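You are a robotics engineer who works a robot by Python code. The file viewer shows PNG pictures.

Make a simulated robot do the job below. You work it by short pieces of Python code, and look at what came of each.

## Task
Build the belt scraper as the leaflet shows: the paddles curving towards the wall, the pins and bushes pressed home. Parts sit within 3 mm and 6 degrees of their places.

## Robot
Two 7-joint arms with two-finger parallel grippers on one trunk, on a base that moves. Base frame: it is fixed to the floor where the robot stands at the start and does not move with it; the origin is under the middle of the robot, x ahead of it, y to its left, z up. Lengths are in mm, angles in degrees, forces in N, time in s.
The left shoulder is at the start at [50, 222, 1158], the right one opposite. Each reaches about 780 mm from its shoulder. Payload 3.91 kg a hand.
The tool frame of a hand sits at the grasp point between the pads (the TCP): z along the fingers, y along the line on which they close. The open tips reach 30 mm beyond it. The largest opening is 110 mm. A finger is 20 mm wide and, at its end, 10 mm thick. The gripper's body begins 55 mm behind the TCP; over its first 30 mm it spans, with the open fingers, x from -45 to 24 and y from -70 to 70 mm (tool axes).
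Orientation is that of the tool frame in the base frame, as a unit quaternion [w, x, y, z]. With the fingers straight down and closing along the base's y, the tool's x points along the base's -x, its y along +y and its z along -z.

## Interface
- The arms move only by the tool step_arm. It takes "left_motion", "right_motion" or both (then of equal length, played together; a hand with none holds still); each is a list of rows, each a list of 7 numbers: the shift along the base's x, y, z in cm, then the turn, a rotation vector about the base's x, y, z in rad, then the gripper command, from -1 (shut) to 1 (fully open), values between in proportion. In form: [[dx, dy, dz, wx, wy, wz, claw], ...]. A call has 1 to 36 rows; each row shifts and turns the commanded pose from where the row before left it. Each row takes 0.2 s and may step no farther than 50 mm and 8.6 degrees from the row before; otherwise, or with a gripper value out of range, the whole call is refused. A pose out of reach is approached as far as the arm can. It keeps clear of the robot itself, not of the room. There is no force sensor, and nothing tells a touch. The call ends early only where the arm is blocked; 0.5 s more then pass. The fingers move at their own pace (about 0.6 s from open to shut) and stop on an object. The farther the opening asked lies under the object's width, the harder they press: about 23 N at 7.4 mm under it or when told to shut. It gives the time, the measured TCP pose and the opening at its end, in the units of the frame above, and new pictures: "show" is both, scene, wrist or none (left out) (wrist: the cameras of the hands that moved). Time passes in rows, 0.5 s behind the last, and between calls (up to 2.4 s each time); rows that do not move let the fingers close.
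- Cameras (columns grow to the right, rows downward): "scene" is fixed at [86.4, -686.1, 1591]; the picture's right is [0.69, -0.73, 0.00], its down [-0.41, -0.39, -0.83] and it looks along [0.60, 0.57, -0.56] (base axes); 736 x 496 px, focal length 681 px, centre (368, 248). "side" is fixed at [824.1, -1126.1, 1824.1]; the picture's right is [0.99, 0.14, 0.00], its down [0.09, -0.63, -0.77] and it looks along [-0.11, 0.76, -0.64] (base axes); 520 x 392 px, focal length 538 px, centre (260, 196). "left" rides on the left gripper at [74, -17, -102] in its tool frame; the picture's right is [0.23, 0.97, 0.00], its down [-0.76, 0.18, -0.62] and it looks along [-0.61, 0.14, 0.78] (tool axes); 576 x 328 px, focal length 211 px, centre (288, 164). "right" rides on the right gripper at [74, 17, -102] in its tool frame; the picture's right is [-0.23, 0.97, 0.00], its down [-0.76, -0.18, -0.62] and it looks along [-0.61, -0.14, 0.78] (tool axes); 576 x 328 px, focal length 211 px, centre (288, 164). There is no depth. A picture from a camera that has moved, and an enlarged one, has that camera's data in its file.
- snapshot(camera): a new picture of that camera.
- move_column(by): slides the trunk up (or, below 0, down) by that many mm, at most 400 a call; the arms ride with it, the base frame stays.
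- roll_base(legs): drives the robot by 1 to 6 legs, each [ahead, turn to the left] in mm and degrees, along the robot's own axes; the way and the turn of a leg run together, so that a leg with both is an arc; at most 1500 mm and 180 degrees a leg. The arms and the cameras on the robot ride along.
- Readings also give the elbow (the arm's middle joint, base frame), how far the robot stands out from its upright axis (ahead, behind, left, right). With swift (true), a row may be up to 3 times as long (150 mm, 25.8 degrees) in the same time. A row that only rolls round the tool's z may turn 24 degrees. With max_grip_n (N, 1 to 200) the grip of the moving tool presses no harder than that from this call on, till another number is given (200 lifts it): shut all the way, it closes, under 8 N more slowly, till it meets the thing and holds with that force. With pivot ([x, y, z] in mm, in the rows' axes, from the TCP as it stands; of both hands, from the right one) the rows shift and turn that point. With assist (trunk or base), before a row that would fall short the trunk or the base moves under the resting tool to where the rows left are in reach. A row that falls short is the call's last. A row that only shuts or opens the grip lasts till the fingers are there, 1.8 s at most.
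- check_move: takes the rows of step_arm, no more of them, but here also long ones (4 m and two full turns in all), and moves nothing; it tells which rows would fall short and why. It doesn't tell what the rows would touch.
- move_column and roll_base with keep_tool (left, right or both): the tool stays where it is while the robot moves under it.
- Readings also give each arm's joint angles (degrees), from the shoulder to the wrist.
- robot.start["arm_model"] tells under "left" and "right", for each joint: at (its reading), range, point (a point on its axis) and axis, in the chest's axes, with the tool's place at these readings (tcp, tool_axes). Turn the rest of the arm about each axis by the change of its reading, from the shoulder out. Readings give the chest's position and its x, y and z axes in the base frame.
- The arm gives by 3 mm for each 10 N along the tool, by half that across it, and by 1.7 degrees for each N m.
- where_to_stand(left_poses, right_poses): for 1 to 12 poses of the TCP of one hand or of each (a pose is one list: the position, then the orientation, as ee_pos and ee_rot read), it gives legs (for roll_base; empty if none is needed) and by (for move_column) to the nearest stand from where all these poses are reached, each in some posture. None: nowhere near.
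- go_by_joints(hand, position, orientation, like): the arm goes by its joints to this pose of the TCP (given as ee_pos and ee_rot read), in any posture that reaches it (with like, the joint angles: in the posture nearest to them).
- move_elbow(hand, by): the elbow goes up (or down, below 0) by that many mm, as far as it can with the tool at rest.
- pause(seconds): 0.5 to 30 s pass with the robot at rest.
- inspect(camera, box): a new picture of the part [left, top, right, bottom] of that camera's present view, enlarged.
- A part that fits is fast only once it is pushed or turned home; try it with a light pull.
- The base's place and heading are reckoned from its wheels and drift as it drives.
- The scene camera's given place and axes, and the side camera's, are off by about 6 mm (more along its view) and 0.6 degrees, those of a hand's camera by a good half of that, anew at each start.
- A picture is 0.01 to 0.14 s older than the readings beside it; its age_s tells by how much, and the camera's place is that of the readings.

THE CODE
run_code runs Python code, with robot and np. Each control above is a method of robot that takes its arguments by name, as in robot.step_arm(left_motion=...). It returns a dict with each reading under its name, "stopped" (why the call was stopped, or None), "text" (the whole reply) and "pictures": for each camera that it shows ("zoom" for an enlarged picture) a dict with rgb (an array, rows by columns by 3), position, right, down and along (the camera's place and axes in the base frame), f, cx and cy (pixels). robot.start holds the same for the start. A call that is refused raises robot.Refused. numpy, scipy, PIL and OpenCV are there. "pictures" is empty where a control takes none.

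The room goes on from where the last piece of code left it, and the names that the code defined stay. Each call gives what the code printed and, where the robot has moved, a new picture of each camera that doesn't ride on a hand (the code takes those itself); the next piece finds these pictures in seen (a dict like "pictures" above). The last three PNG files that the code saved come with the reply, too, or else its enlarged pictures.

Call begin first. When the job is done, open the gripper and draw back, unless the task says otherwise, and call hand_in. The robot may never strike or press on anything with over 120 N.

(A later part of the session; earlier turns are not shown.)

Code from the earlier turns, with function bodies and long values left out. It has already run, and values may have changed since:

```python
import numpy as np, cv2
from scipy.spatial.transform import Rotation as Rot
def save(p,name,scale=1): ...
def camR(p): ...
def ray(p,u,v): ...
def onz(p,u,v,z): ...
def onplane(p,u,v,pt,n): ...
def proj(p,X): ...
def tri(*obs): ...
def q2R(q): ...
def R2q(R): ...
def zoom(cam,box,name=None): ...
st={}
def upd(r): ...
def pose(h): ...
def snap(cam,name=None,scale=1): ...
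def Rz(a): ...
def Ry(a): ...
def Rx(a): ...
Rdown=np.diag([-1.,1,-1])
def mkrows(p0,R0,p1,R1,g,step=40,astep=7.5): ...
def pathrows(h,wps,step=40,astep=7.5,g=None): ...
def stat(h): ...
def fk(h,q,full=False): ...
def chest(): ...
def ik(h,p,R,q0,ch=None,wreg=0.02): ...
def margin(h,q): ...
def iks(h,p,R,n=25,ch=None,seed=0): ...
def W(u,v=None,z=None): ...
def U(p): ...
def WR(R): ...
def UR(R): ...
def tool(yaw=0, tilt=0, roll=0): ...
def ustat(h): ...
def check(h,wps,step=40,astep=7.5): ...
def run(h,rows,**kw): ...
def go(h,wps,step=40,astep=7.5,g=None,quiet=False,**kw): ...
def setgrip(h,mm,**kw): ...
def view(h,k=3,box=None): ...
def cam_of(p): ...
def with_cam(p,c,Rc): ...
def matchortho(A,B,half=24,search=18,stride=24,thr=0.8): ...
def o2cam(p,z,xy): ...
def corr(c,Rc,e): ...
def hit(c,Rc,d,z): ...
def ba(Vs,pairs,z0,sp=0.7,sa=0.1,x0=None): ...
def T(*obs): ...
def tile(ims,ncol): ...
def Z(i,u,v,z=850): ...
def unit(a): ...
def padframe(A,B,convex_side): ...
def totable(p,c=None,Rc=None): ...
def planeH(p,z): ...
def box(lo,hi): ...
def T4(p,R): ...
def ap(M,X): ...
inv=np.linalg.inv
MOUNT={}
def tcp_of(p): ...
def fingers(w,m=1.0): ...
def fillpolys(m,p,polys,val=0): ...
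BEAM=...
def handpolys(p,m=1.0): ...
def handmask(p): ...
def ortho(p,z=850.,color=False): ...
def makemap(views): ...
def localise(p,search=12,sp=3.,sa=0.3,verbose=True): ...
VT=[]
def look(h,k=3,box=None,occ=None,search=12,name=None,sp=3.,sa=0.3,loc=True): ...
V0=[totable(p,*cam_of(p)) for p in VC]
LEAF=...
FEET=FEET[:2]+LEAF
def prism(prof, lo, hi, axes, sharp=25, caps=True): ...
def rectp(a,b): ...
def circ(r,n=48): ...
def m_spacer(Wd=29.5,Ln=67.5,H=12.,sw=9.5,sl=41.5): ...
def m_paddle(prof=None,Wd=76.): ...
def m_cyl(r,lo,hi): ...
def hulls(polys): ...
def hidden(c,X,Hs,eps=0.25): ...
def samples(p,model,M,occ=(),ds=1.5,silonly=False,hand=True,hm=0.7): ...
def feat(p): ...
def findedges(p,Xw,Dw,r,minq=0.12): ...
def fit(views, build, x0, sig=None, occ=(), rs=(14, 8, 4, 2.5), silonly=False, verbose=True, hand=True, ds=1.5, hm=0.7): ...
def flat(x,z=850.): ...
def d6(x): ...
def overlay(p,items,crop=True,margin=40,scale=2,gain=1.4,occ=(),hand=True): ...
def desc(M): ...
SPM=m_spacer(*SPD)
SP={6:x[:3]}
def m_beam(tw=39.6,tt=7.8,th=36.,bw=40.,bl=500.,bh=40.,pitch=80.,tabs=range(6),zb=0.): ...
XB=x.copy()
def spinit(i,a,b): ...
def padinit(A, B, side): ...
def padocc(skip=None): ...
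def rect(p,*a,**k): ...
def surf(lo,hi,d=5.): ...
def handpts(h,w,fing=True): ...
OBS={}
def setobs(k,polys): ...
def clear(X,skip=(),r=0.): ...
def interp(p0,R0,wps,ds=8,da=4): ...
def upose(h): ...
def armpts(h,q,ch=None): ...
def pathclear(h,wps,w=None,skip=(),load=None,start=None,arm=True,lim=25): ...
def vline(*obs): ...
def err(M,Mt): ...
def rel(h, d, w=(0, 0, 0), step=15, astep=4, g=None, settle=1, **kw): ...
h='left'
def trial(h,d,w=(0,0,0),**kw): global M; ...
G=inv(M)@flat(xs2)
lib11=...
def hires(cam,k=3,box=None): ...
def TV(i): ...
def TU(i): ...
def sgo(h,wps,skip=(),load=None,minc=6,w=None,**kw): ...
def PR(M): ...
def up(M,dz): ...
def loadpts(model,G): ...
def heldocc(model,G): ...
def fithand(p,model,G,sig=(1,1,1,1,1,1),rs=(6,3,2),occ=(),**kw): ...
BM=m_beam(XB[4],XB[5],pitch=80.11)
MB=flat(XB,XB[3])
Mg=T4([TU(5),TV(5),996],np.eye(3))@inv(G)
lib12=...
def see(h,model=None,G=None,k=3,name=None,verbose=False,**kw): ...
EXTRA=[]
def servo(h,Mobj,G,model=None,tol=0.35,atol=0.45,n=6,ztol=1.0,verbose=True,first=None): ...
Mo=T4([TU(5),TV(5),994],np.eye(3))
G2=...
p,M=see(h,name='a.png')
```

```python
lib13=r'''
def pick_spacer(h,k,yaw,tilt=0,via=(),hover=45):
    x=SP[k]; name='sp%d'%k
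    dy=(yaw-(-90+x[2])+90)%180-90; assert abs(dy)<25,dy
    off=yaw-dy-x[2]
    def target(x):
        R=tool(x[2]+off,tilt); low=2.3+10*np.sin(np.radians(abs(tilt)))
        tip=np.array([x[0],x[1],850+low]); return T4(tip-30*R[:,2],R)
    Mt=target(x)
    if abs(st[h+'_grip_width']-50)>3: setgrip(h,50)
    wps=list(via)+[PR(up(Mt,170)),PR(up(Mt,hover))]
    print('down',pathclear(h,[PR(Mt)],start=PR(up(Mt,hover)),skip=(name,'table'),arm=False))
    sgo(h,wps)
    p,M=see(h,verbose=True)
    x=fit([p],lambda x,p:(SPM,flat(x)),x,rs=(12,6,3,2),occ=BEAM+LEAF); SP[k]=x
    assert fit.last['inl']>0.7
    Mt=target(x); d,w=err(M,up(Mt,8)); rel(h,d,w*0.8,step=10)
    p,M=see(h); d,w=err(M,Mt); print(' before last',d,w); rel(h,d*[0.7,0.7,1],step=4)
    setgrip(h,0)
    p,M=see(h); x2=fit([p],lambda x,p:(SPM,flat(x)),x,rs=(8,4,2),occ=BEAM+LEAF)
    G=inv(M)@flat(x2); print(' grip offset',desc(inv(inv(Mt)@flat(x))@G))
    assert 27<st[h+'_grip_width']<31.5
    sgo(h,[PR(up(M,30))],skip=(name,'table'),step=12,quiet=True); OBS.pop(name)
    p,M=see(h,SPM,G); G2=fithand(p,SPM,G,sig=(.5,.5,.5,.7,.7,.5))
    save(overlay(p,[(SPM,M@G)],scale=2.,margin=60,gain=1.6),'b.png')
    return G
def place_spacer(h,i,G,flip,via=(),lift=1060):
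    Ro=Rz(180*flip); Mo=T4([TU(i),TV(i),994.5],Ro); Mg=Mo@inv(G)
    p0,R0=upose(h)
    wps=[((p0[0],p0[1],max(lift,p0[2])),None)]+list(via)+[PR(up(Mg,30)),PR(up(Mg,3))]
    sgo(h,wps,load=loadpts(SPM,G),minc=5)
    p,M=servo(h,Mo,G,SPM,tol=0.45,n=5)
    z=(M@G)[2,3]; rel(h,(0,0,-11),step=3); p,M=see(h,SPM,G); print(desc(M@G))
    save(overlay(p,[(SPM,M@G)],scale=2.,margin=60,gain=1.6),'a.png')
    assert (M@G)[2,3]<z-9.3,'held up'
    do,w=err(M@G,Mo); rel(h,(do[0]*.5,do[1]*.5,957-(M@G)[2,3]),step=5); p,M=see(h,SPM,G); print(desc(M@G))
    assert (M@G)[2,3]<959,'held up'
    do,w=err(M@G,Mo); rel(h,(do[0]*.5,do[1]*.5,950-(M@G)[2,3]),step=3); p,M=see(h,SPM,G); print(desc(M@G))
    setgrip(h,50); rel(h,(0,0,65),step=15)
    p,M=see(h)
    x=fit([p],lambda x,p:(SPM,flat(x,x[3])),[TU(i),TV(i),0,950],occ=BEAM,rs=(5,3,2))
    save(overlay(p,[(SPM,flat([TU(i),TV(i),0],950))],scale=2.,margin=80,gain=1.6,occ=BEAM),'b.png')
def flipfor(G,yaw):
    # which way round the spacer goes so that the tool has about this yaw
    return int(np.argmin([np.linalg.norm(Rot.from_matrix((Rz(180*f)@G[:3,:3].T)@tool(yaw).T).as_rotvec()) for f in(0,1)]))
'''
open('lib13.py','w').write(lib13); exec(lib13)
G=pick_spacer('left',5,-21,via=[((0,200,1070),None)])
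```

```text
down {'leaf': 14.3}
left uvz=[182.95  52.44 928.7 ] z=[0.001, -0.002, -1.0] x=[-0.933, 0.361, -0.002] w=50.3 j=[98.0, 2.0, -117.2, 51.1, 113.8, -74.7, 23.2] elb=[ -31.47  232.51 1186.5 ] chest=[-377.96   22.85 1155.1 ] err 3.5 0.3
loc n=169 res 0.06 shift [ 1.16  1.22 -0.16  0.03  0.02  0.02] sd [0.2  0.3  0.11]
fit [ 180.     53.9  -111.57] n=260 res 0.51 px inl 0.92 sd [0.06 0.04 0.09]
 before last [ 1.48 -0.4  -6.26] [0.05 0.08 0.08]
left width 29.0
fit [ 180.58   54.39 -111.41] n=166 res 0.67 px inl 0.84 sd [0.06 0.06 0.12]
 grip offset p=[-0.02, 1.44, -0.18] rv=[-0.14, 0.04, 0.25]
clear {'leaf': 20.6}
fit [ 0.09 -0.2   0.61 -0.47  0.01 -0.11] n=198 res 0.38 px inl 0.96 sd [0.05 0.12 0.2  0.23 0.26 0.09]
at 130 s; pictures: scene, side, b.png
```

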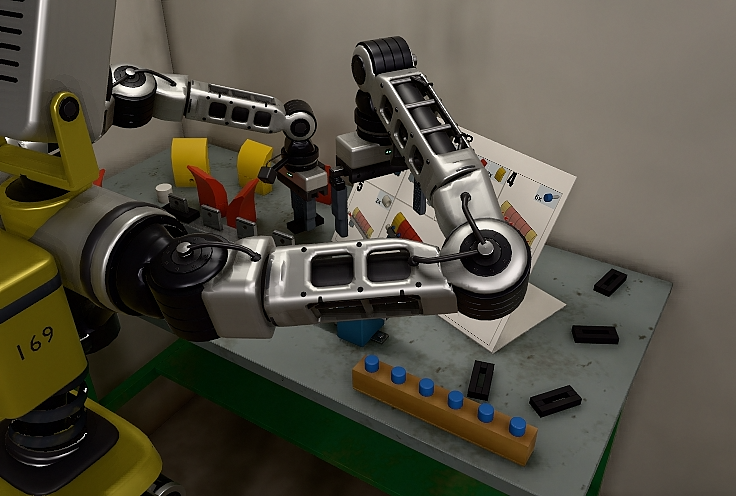

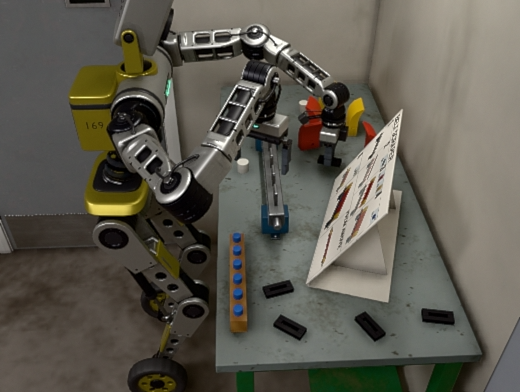

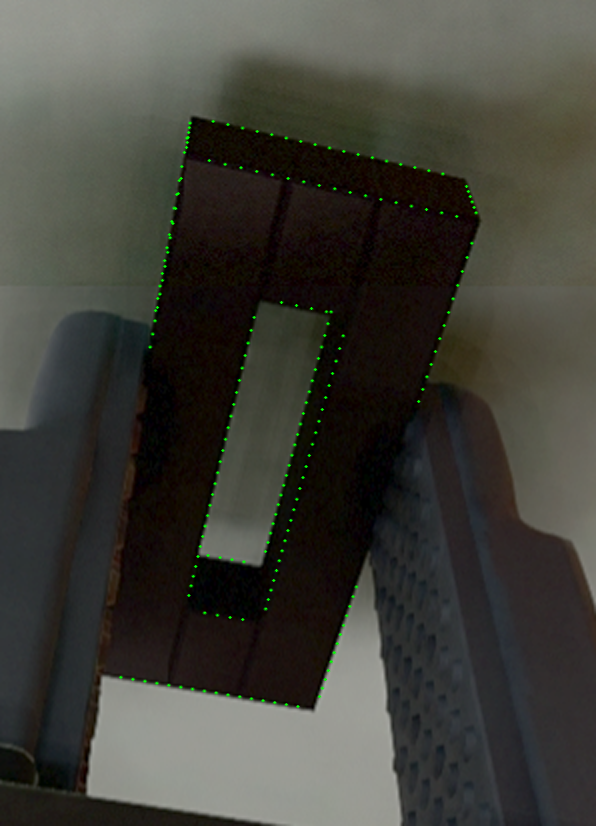

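```python
place_spacer('left',4,G,flipfor(G,-90))
```

```text
clear {'beam': 7.5, 'leaf': 20.7}
left uvz=[   1.09  122.22 1029.5 ] z=[-0.002, -0.004, -1.0] x=[0.004, 1.0, -0.004] w=29.0 j=[116.1, 33.3, -107.4, 113.0, 109.3, -79.5, -15.3] elb=[ -89.33  391.58 1266.8 ] chest=[-378.24   23.52 1155.7 ] err 1.2 0.1
  servo [-1.9   1.69 -3.2 ] [ 0.2   0.   -0.19] n 386
  servo [-0.68 -0.55 -0.71] [ 0.21 -0.01 -0.21] n 365
  servo [ 0.16  0.06 -0.64] [ 0.2  -0.   -0.19] n 372
p=[-0.56, 120.82, 983.55] rv=[-0.0, -0.28, -179.8]
p=[0.36, 120.88, 956.68] rv=[-0.02, -0.29, -179.82]
p=[0.19, 120.49, 950.5] rv=[0.0, -0.28, -179.8]
left width 50.1
fit [  0.19 119.95   0.07 949.15] n=156 res 0.17 px inl 0.97 sd [0.05 0.13 0.11 0.34]
at 143 s; pictures: scene, side, a.png, b.png
```

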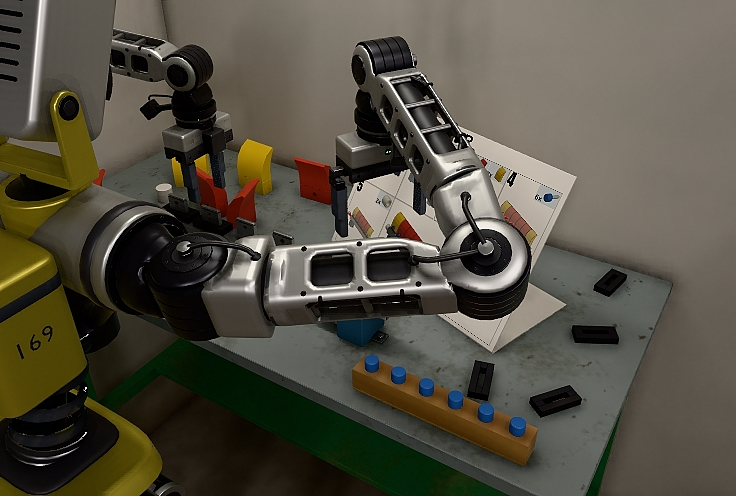

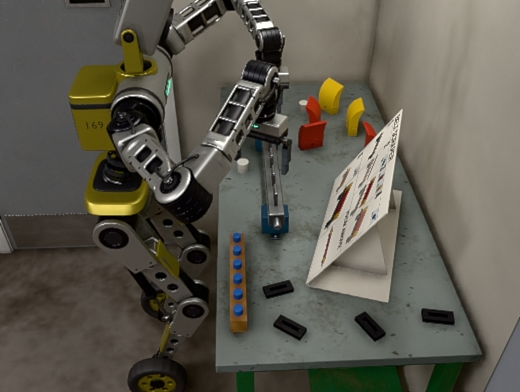

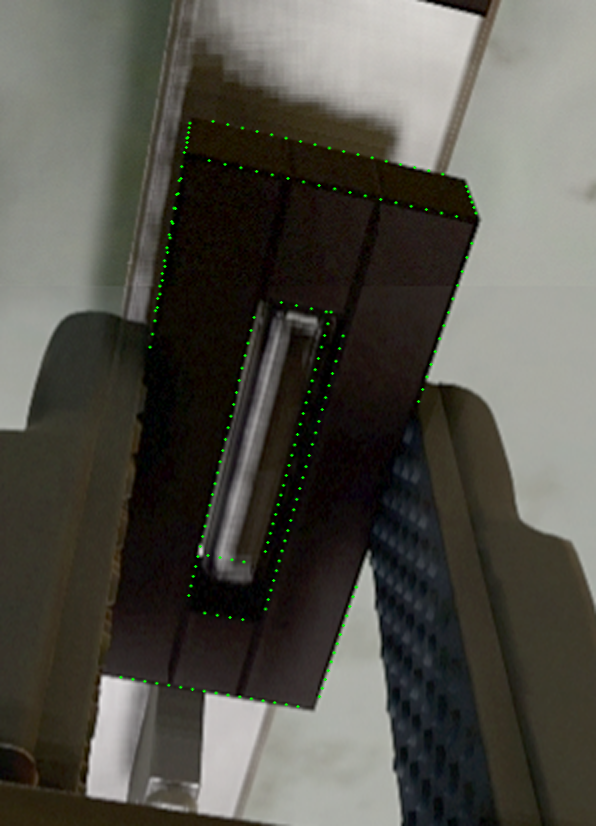

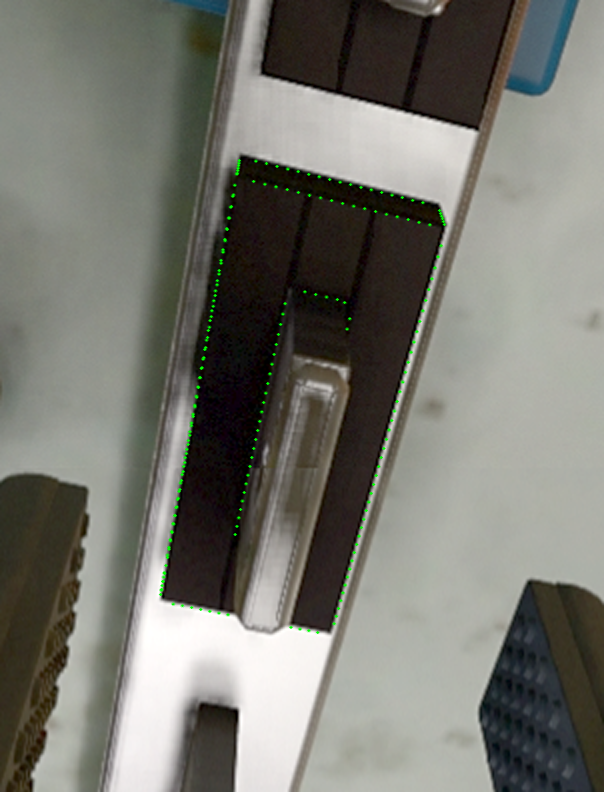

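```python
sgo('left',[((0,120,1090),None),((-10,300,1110),tool(-45))])
G=pick_spacer('right',1,16)
```

```text
left uvz=[ -12.02  300.45 1112.3 ] z=[-0.003, 0.004, -1.0] x=[-0.707, 0.707, 0.004] w=50.1 j=[132.3, 63.4, -111.0, 114.0, 113.6, -98.7, 4.1] elb=[-210.46  501.56 1255.7 ] chest=[-378.18   23.3  1155.8 ] err 3.1 0.3
right width 50.4
down {}
right uvz=[  -7.78 -408.95  925.8 ] z=[-0.0, 0.004, -1.0] x=[-0.963, -0.27, -0.001] w=50.4 j=[76.0, 84.1, -83.0, 105.4, 87.0, -83.7, 5.3] elb=[-282.49 -493.35 1150.1 ] chest=[-378.27   23.32 1160.2 ] err 2.4 0.2
loc n=296 res 0.06 shift [ 1.    0.37 -0.6   0.   -0.11 -0.08] sd [0.12 0.13 0.07]
fit [  -6.43 -407.79  -74.3 ] n=226 res 0.27 px inl 0.89 sd [0.05 0.03 0.1 ]
 before last [-0.68  0.24 -6.81] [ 0.27  0.16 -0.04]
right width 29.1
fit [  -6.6  -407.5   -74.35] n=187 res 0.37 px inl 0.89 sd [0.04 0.04 0.1 ]
 grip offset p=[0.18, -0.47, -0.63] rv=[-0.05, 0.31, -0.12]
fit [-0.03 -0.02  0.22 -0.25  0.26  0.01] n=202 res 0.28 px inl 0.84 sd [0.05 0.11 0.19 0.25 0.24 0.09]
at 155 s; pictures: scene, side, b.png
```

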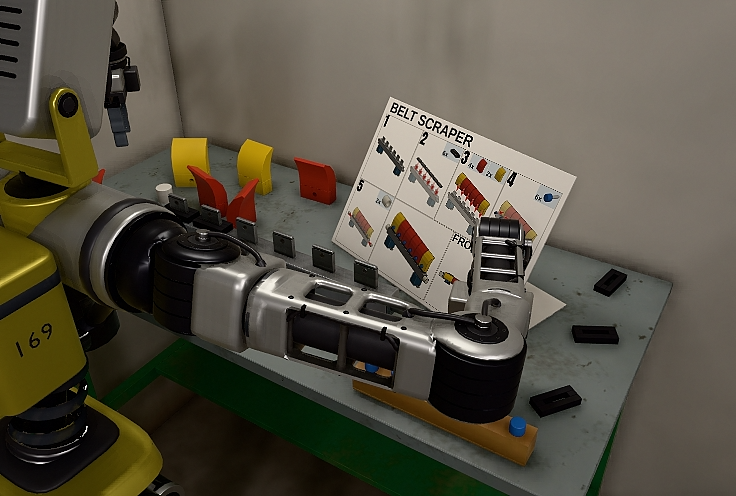

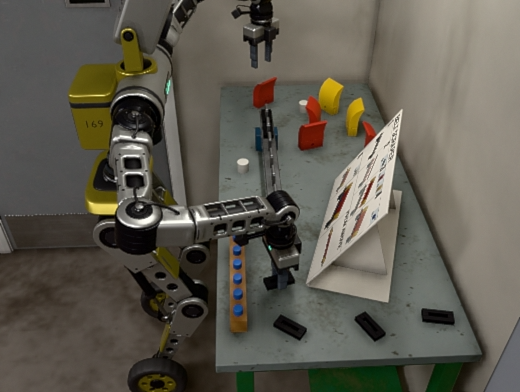

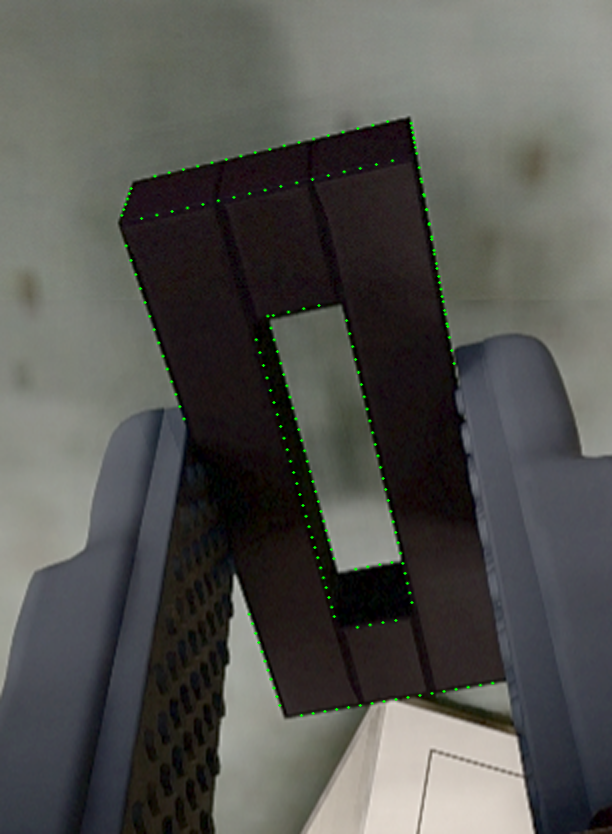

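```python
place_spacer('right',3,G,flipfor(G,90))
```

```text
clear {'beam': 7.5}
right uvz=[  -0.46   39.92 1031.3 ] z=[0.007, -0.005, -1.0] x=[0.002, -1.0, 0.005] w=29.1 j=[92.3, 11.6, -81.2, 98.6, 93.4, -99.1, -2.9] elb=[ -33.46 -242.55 1174.2 ] chest=[-378.95   22.43 1161.4 ] err 1.0 0.3
  servo [-1.1   0.68 -3.58] [0.32 0.01 0.07] n 513
  servo [ 0.19  0.48 -0.24] [ 0.31 -0.01  0.06] n 476
  servo [ 0.15  0.45 -0.3 ] [0.31 0.   0.06] n 492
p=[0.22, 39.24, 983.81] rv=[-0.32, -0.01, -0.07]
p=[-0.26, 40.15, 957.26] rv=[-0.31, -0.01, -0.06]
p=[-0.13, 40.0, 950.25] rv=[-0.01, -0.08, -0.06]
right width 50.1
fit [ -0.25  40.09   0.04 950.57] n=217 res 0.22 px inl 0.94 sd [0.04 0.12 0.1  0.31]
at 170 s; pictures: scene, side, a.png, b.png
```

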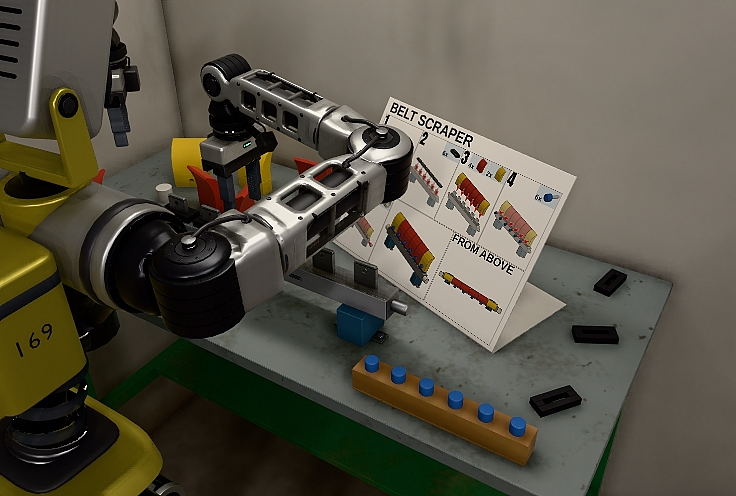

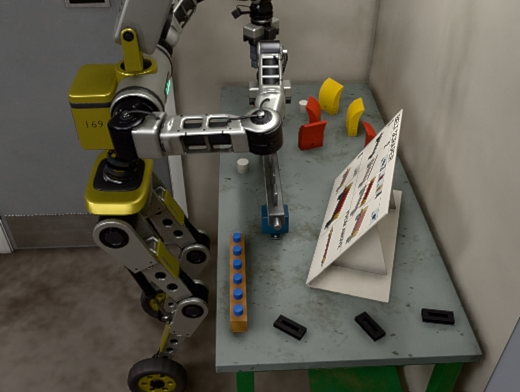

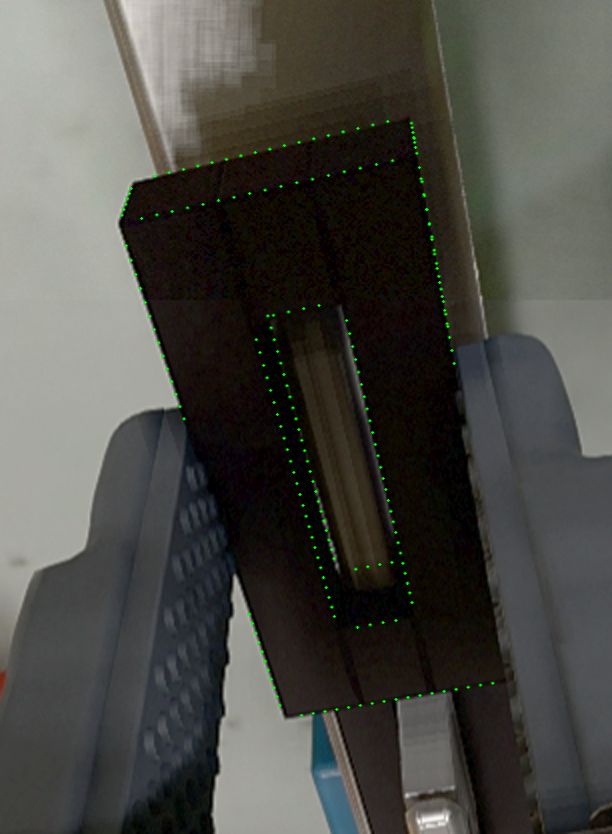

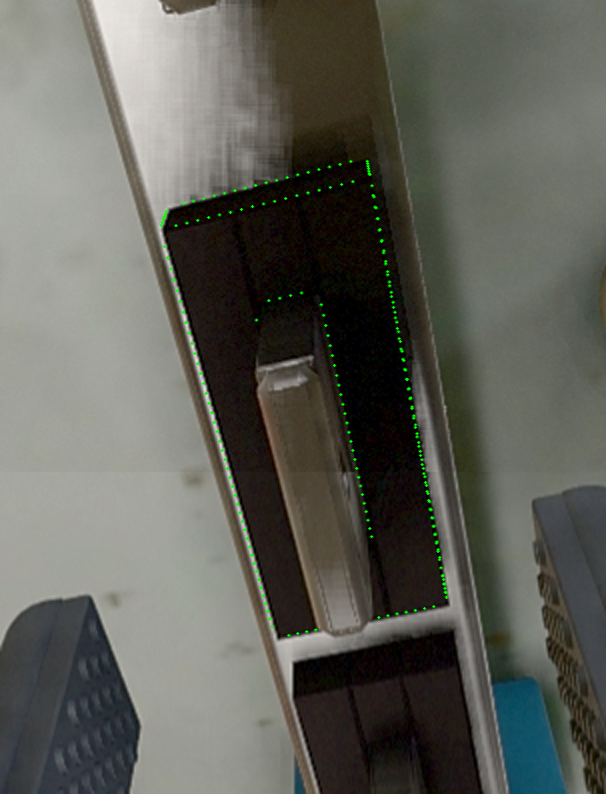

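```python
G=pick_spacer('right',2,-36,via=[((0,40,1075),None),((0,-300,1075),tool(20))])
```

```text
down {}
right uvz=[  12.95 -515.11  927.9 ] z=[-0.004, 0.002, -1.0] x=[-0.807, 0.591, 0.004] w=50.1 j=[81.4, 82.4, -88.3, 82.0, 90.0, -83.3, 35.5] elb=[-274.59 -494.67 1152.4 ] chest=[-377.17   22.7  1161.8 ] err 2.3 0.3
loc n=141 res 0.09 shift [ 1.91  0.17 -0.79  0.04 -0.08 -0.12] sd [0.22 0.33 0.18]
fit [  11.35 -516.48 -126.54] n=280 res 0.36 px inl 0.92 sd [0.05 0.04 0.08]
 before last [-0.94  1.72 -7.6 ] [ 0.05 -0.07  0.03]
right width 28.8
fit [  10.74 -517.25 -126.59] n=186 res 0.33 px inl 0.78 sd [0.05 0.05 0.1 ]
 grip offset p=[0.24, 0.42, 0.28] rv=[-0.06, 0.09, -0.03]
fit [-0.05 -0.12  0.31 -0.64  0.28  0.04] n=202 res 0.23 px inl 0.93 sd [0.05 0.12 0.2  0.19 0.24 0.09]
at 181 s; pictures: scene, side, b.png
```

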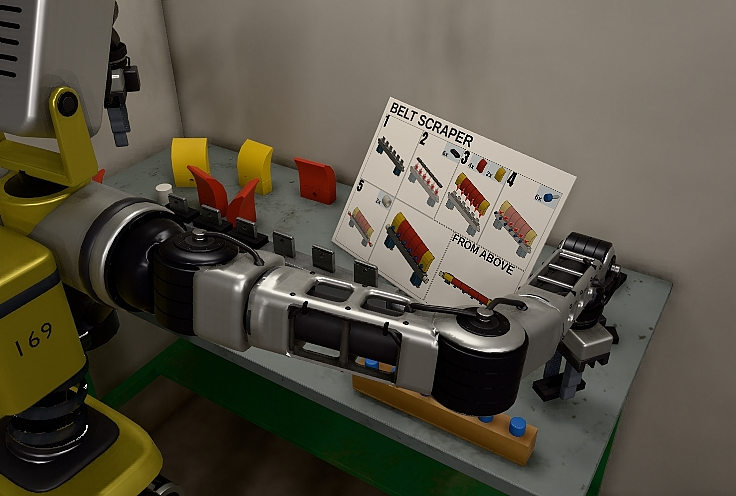

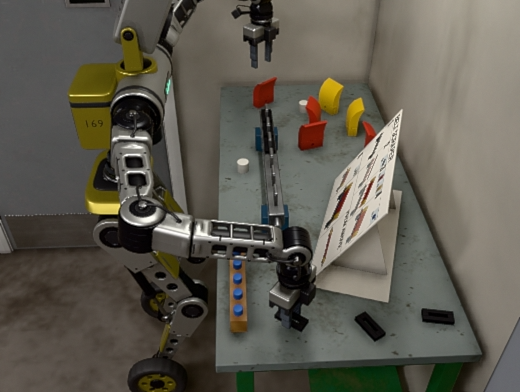

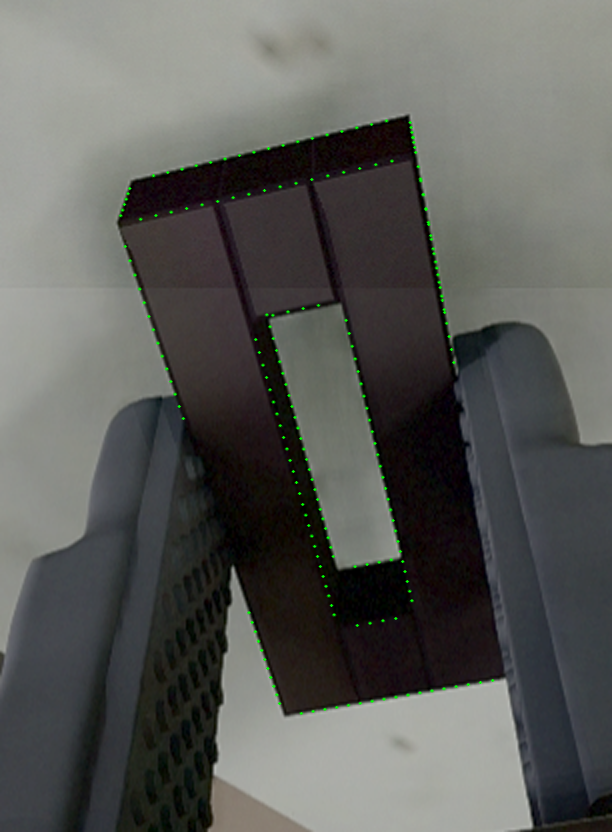

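```python
place_spacer('right',2,G,flipfor(G,90),via=[((0,-300,1070),tool(30))])
sgo('right',[((0,-40,1080),None),((0,-300,1080),tool(20)),((40,-540,1080),tool(10,12))])
p,M=see('right',name='c.png',verbose=True); PA=p
```

```text
clear {'beam': 7.5}
right uvz=[  -0.11  -40.51 1029.8 ] z=[0.005, 0.009, -1.0] x=[0.002, -1.0, -0.009] w=28.8 j=[94.9, 28.0, -83.2, 109.8, 97.1, -96.4, -8.0] elb=[ -59.07 -323.36 1182.  ] chest=[-378.1    23.18 1156.2 ] err 0.3 0.5
  servo [-0.76  1.18 -2.54] [-0.53  0.07 -0.03] n 318
  servo [-1.09 -0.17 -0.46] [ 0.16 -0.07 -0.02] n 310
  servo [-0.29  0.52 -0.4 ] [ 0.12 -0.1  -0.02] n 320
  servo [-0.31  0.46 -0.43] [ 0.13 -0.1  -0.03] n 318
  servo [ 0.69 -0.19  0.18] [ 0.11 -0.11 -0.03] n 308
p=[-0.63, -40.21, 983.59] rv=[-0.07, -0.03, -0.04]
p=[-0.68, -39.97, 956.69] rv=[-0.1, 0.09, 0.03]
p=[0.03, -39.75, 950.45] rv=[-0.11, 0.11, 0.03]
right width 50.0
fit [ -0.11 -39.8    0.06 950.23] n=166 res 0.17 px inl 0.95 sd [0.05 0.11 0.11 0.32]
right uvz=[  38.16 -540.15 1078.6 ] z=[0.205, 0.036, -0.978] x=[-0.963, -0.168, -0.208] w=50.0 j=[93.0, 81.5, -73.8, 74.9, 88.9, -97.1, -16.8] elb=[-269.82 -490.5  1173.3 ] chest=[-377.72   22.5  1164.8 ] err 2.3 0.1
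loc n=489 res 0.05 shift [ 0.9  -0.59 -1.7   0.08 -0.05 -0.03] sd [0.1  0.1  0.14]
at 203 s; pictures: scene, side, a.png, b.png, c.png
```

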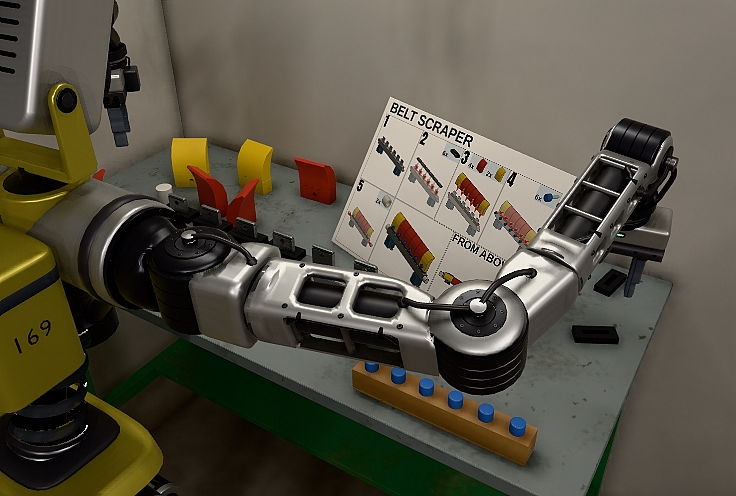

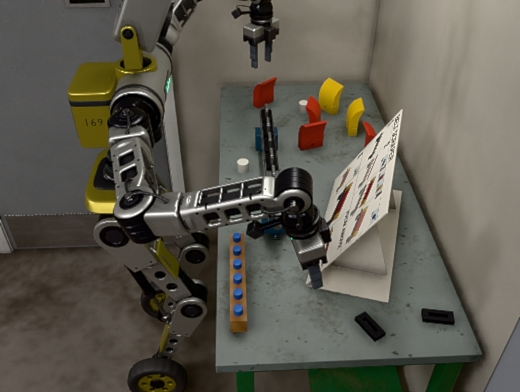

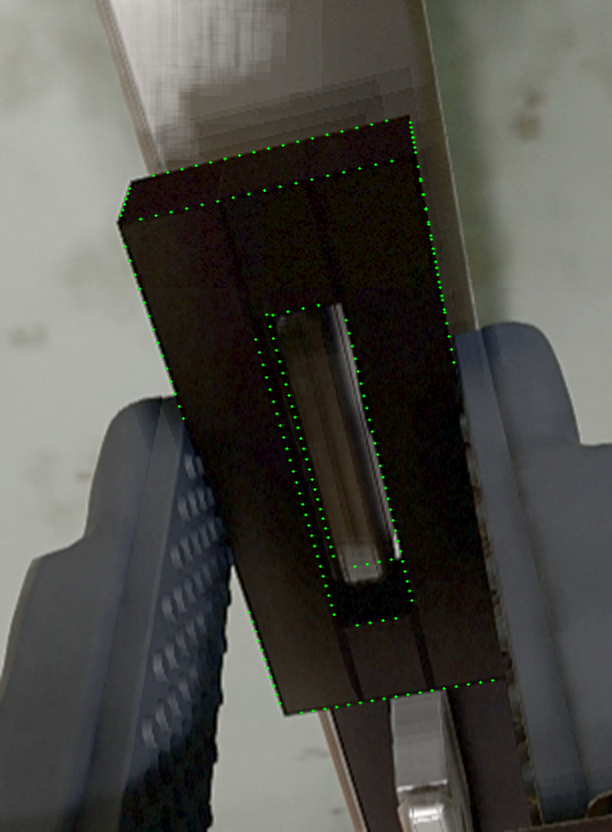

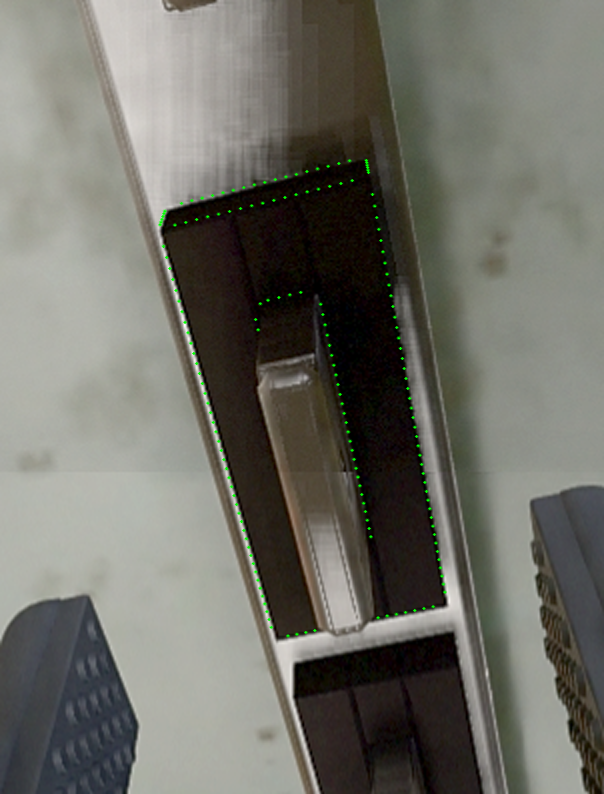

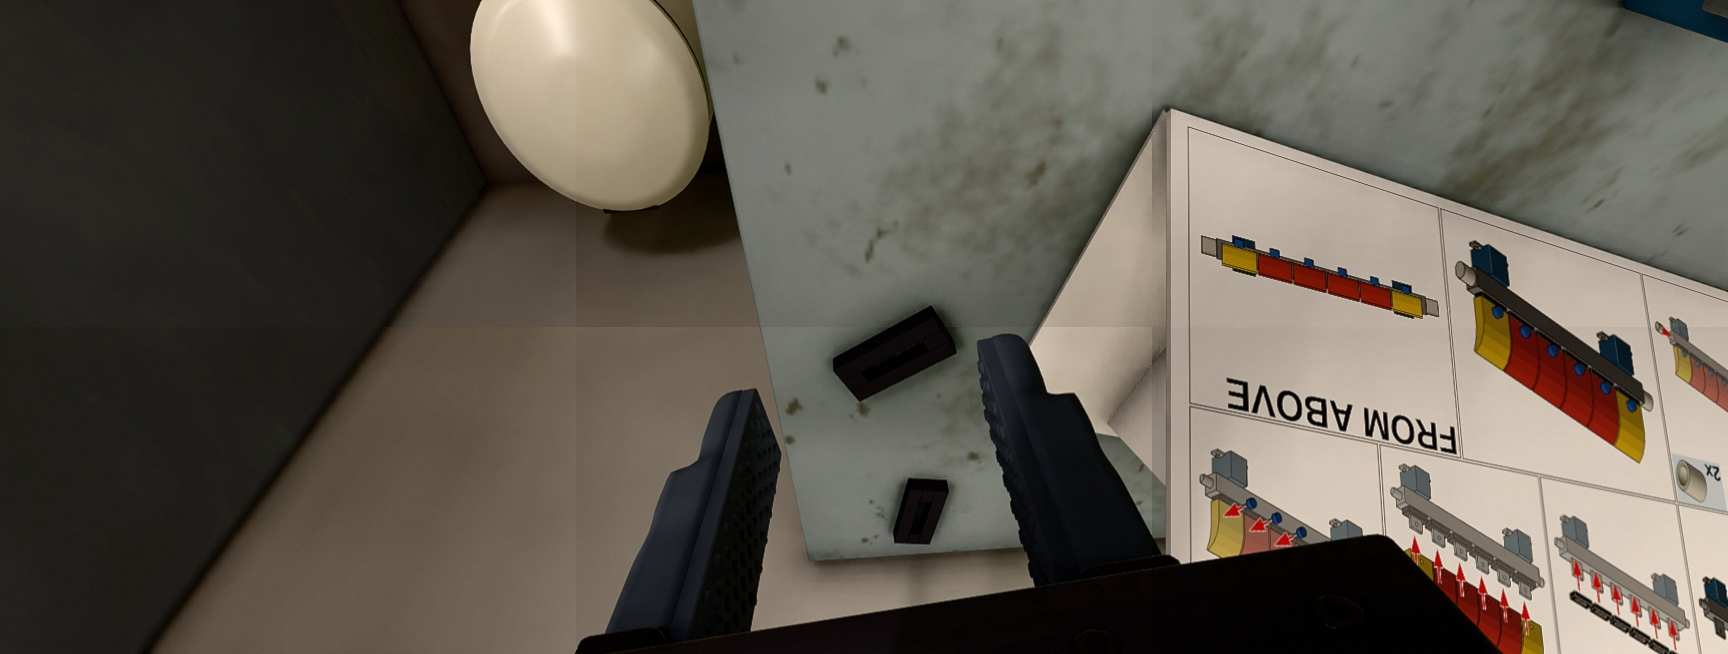

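```python
def spinit(p,a,b):
    A=onz(p,*a,862);B=onz(p,*b,862); d=B-A; return [(A[0]+B[0])/2,(A[1]+B[1])/2,np.degrees(np.arctan2(d[1],d[0]))-90]
SP[4]=fit([PA,V0[16]],lambda x,p:(SPM,flat(x)),spinit(PA,(927,492),(912,543)),occ=LEAF,rs=(8,4,2))
SP[3]=fit([PA,V0[16]],lambda x,p:(SPM,flat(x)),SP[3],occ=LEAF,rs=(8,4,2))
for k in (3,4): setobs('sp%d'%k,[ap(flat(SP[k]),box((-15,-34,0),(15,34,12.3)))])
def linepl(p,a,b): return np.cross(ray(p,*a)[1],ray(p,*b)[1])
d=unit(np.cross(linepl(PA,(1170,112),(1169,560)),linepl(V0[16],(630,231),(228,650)))); d*=np.sign(d[2])
c=tri((PA,1170,110),(V0[16],631,230))[0]; print('edge',c,d,c+297*d)
print('left leg foot',onz(V0[5],110,440,0),onz(V0[5],100,425,0),onz(V0[10],1590,405,0),onz(V0[10],1580,415,0))
sgo('right',[((-20,-330,1080),tool(40)),((-50,-250,1080),tool(110)),((-70,-230,1080),tool(180,-5))])
p1,M=see('right',name='a.png',verbose=True)
sgo('right',[((-80,-480,1080),tool(170,-5))])
p2,M=see('right',name='b.png',verbose=True)
```

```text
fit [ 340.84 -503.89 -100.54] n=354 res 0.18 px inl 0.99 sd [0.18 0.06 0.18]
fit [ 185.4  -522.22   28.79] n=551 res 0.26 px inl 0.97 sd [0.05 0.06 0.13]
edge [  60.2  -396.15  854.83] [ 0.47 -0.16  0.87] [ 200.94 -443.56 1112.03]
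left leg foot [-1686.1    565.18     0.  ] [-1659.09   594.31     0.  ] [-1673.06   573.08     0.  ] [-1677.91   599.77     0.  ]
right uvz=[ -69.99 -228.66 1080.4 ] z=[0.088, -0.0, -0.996] x=[0.996, -0.001, 0.088] w=50.0 j=[88.6, 68.7, -62.3, 133.6, 103.7, -107.2, -113.9] elb=[-205.57 -471.65 1171.6 ] chest=[-377.67   23.31 1162.6 ] err 1.4 0.1
loc n=531 res 0.07 shift [-1.02  0.71 -0.09  0.05  0.1   0.05] sd [0.15 0.07 0.06]
right uvz=[ -78.66 -480.6  1080.4 ] z=[0.081, -0.013, -0.997] x=[0.982, -0.17, 0.082] w=50.0 j=[81.1, 100.7, -61.3, 107.2, 96.4, -103.9, -162.8] elb=[-365.34 -495.16 1175.9 ] chest=[-378.41   23.14 1160.9 ] err 1.5 0.4
loc n=715 res 0.06 shift [ 1.3   0.57 -0.24  0.08 -0.01 -0.05] sd [0.11 0.06 0.11]
at 212 s; pictures: scene, side, a.png, b.png
```

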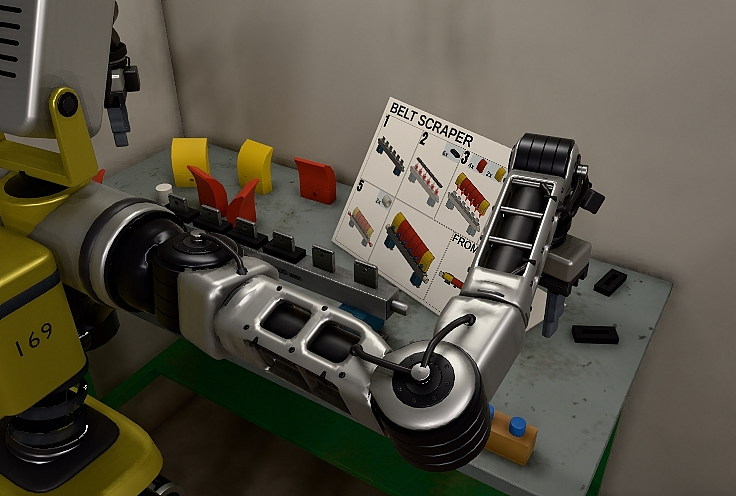

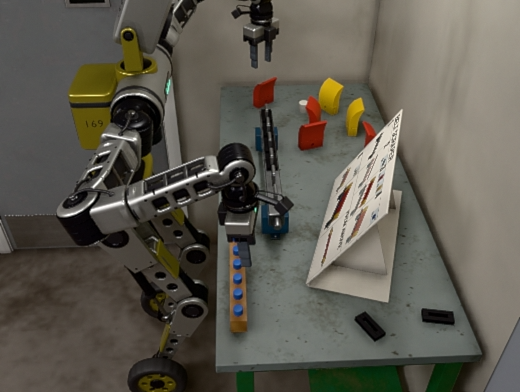

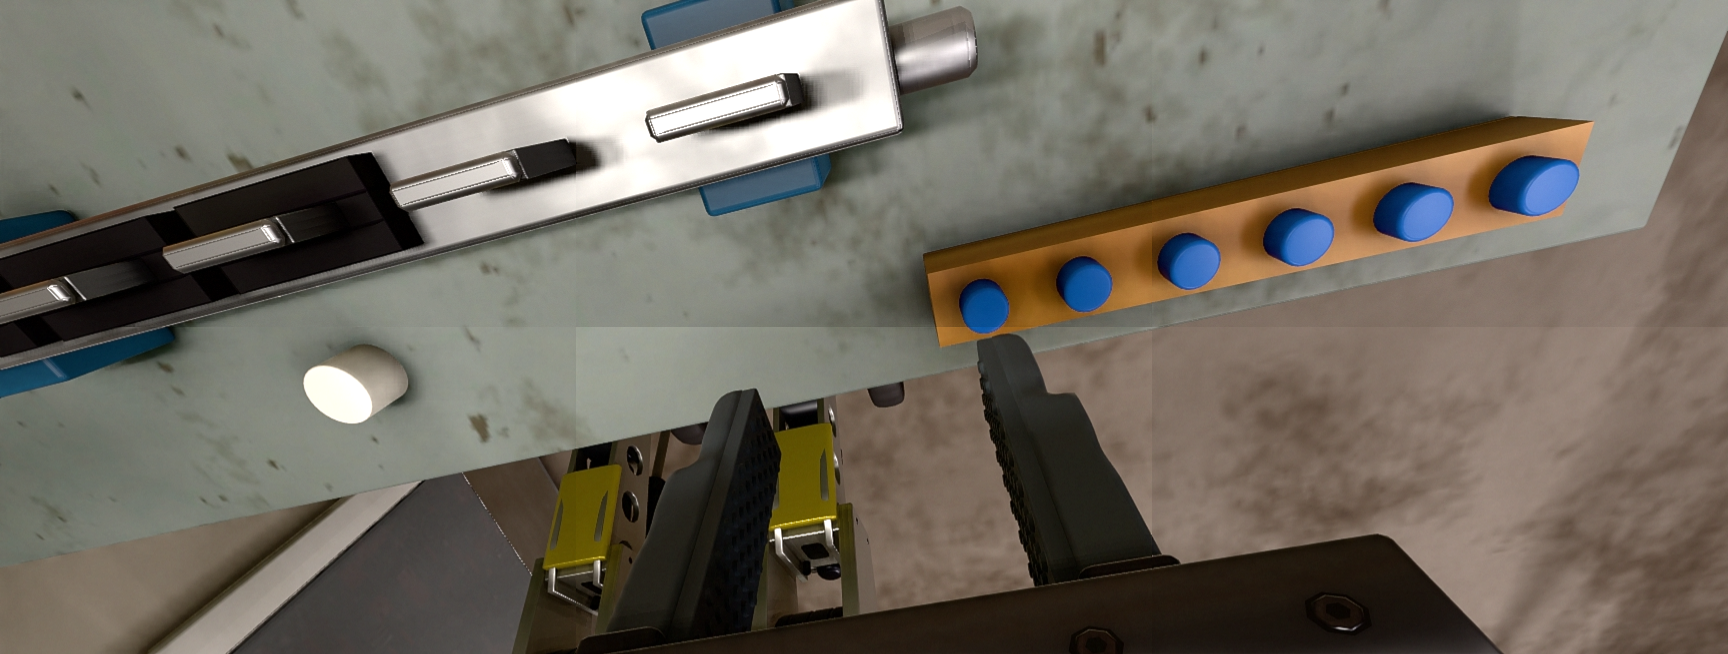

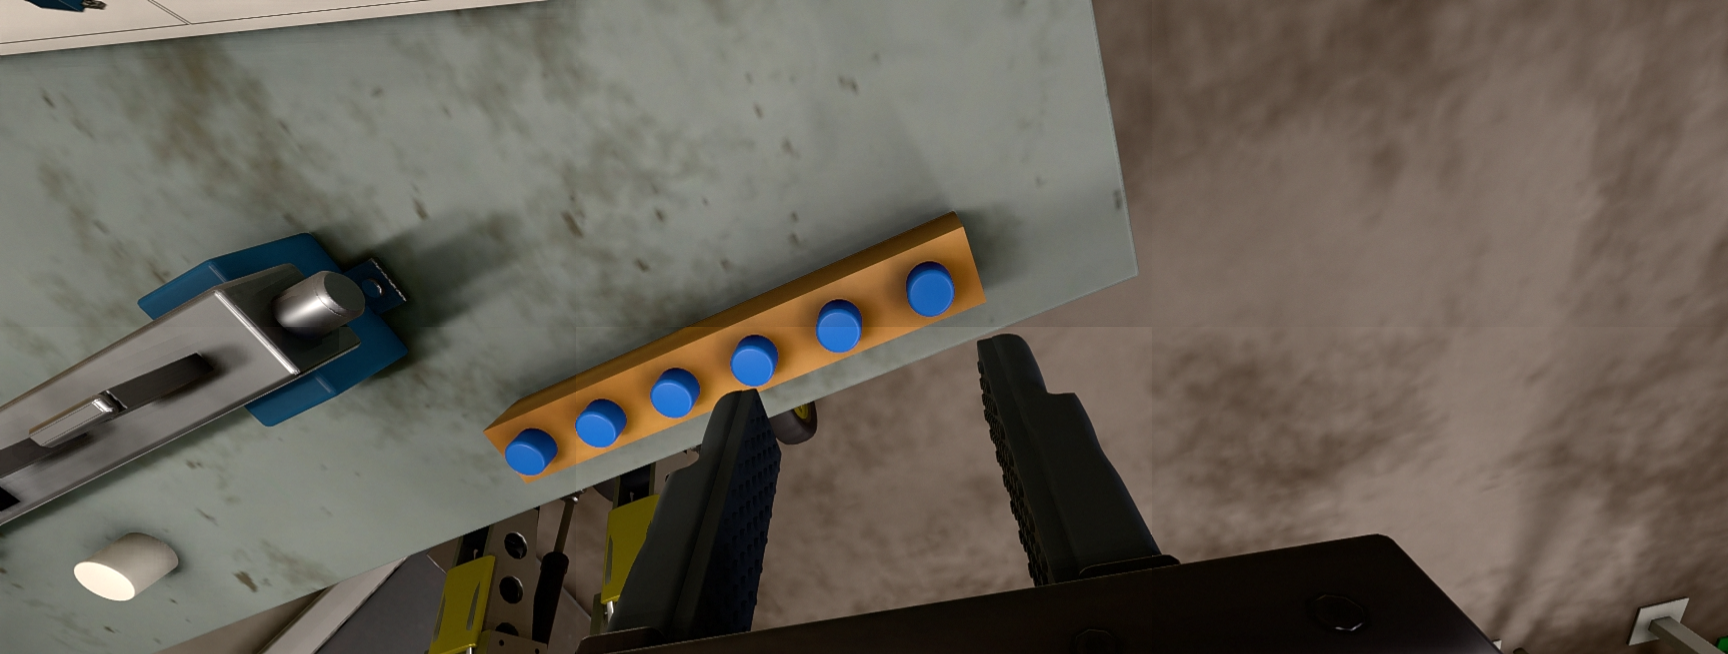

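```python
LEAF=[np.array([[57,-398,850],[190,6,850],[380,-58,850],[243,-463,850],[331,-40,1115],[198,-446,1115],[345,-45,1112],[212,-451,1112]],float)]
FEET=FEET[:2]+LEAF; setobs('leaf',LEAF)
pr=dict(f=210.6,cx=288,cy=164); Mc=T4([279.9,-195,1194.2],Rdown)@MOUNT['right']; pr=with_cam(pr,U(Mc[:3,3]),UR(Mc[:3,:3]))
print('legs',onz(pr,260,102,0),onz(pr,266,102,0),onz(pr,454,22,0),onz(pr,457,13,0))
print('shelf',[onz(pr,400,105,z) for z in (200,300,400)])
FIX={}
for cam in ('side','scene'):
    p=hires(cam,3,[0,0,2000,2000]); p=totable(p); p['occ']=[]
    if cam=='side':
        uv=np.array([(216,357),(481,353),(221,84),(369,80)])*3.; 
    FIX[cam]=p
save(FIX['side'],'a.png')
```

```text
legs [-115.89 -560.61    0.  ] [-100.37 -525.77    0.  ] [-84.35 550.9    0.  ] [-119.95  563.16   -0.  ]
shelf [array([146.26, 183.3 , 200.  ]), array([ 85.6 , 149.33, 300.  ]), array([ 24.94, 115.36, 400.  ])]
at 212 s; pictures: a.png
```

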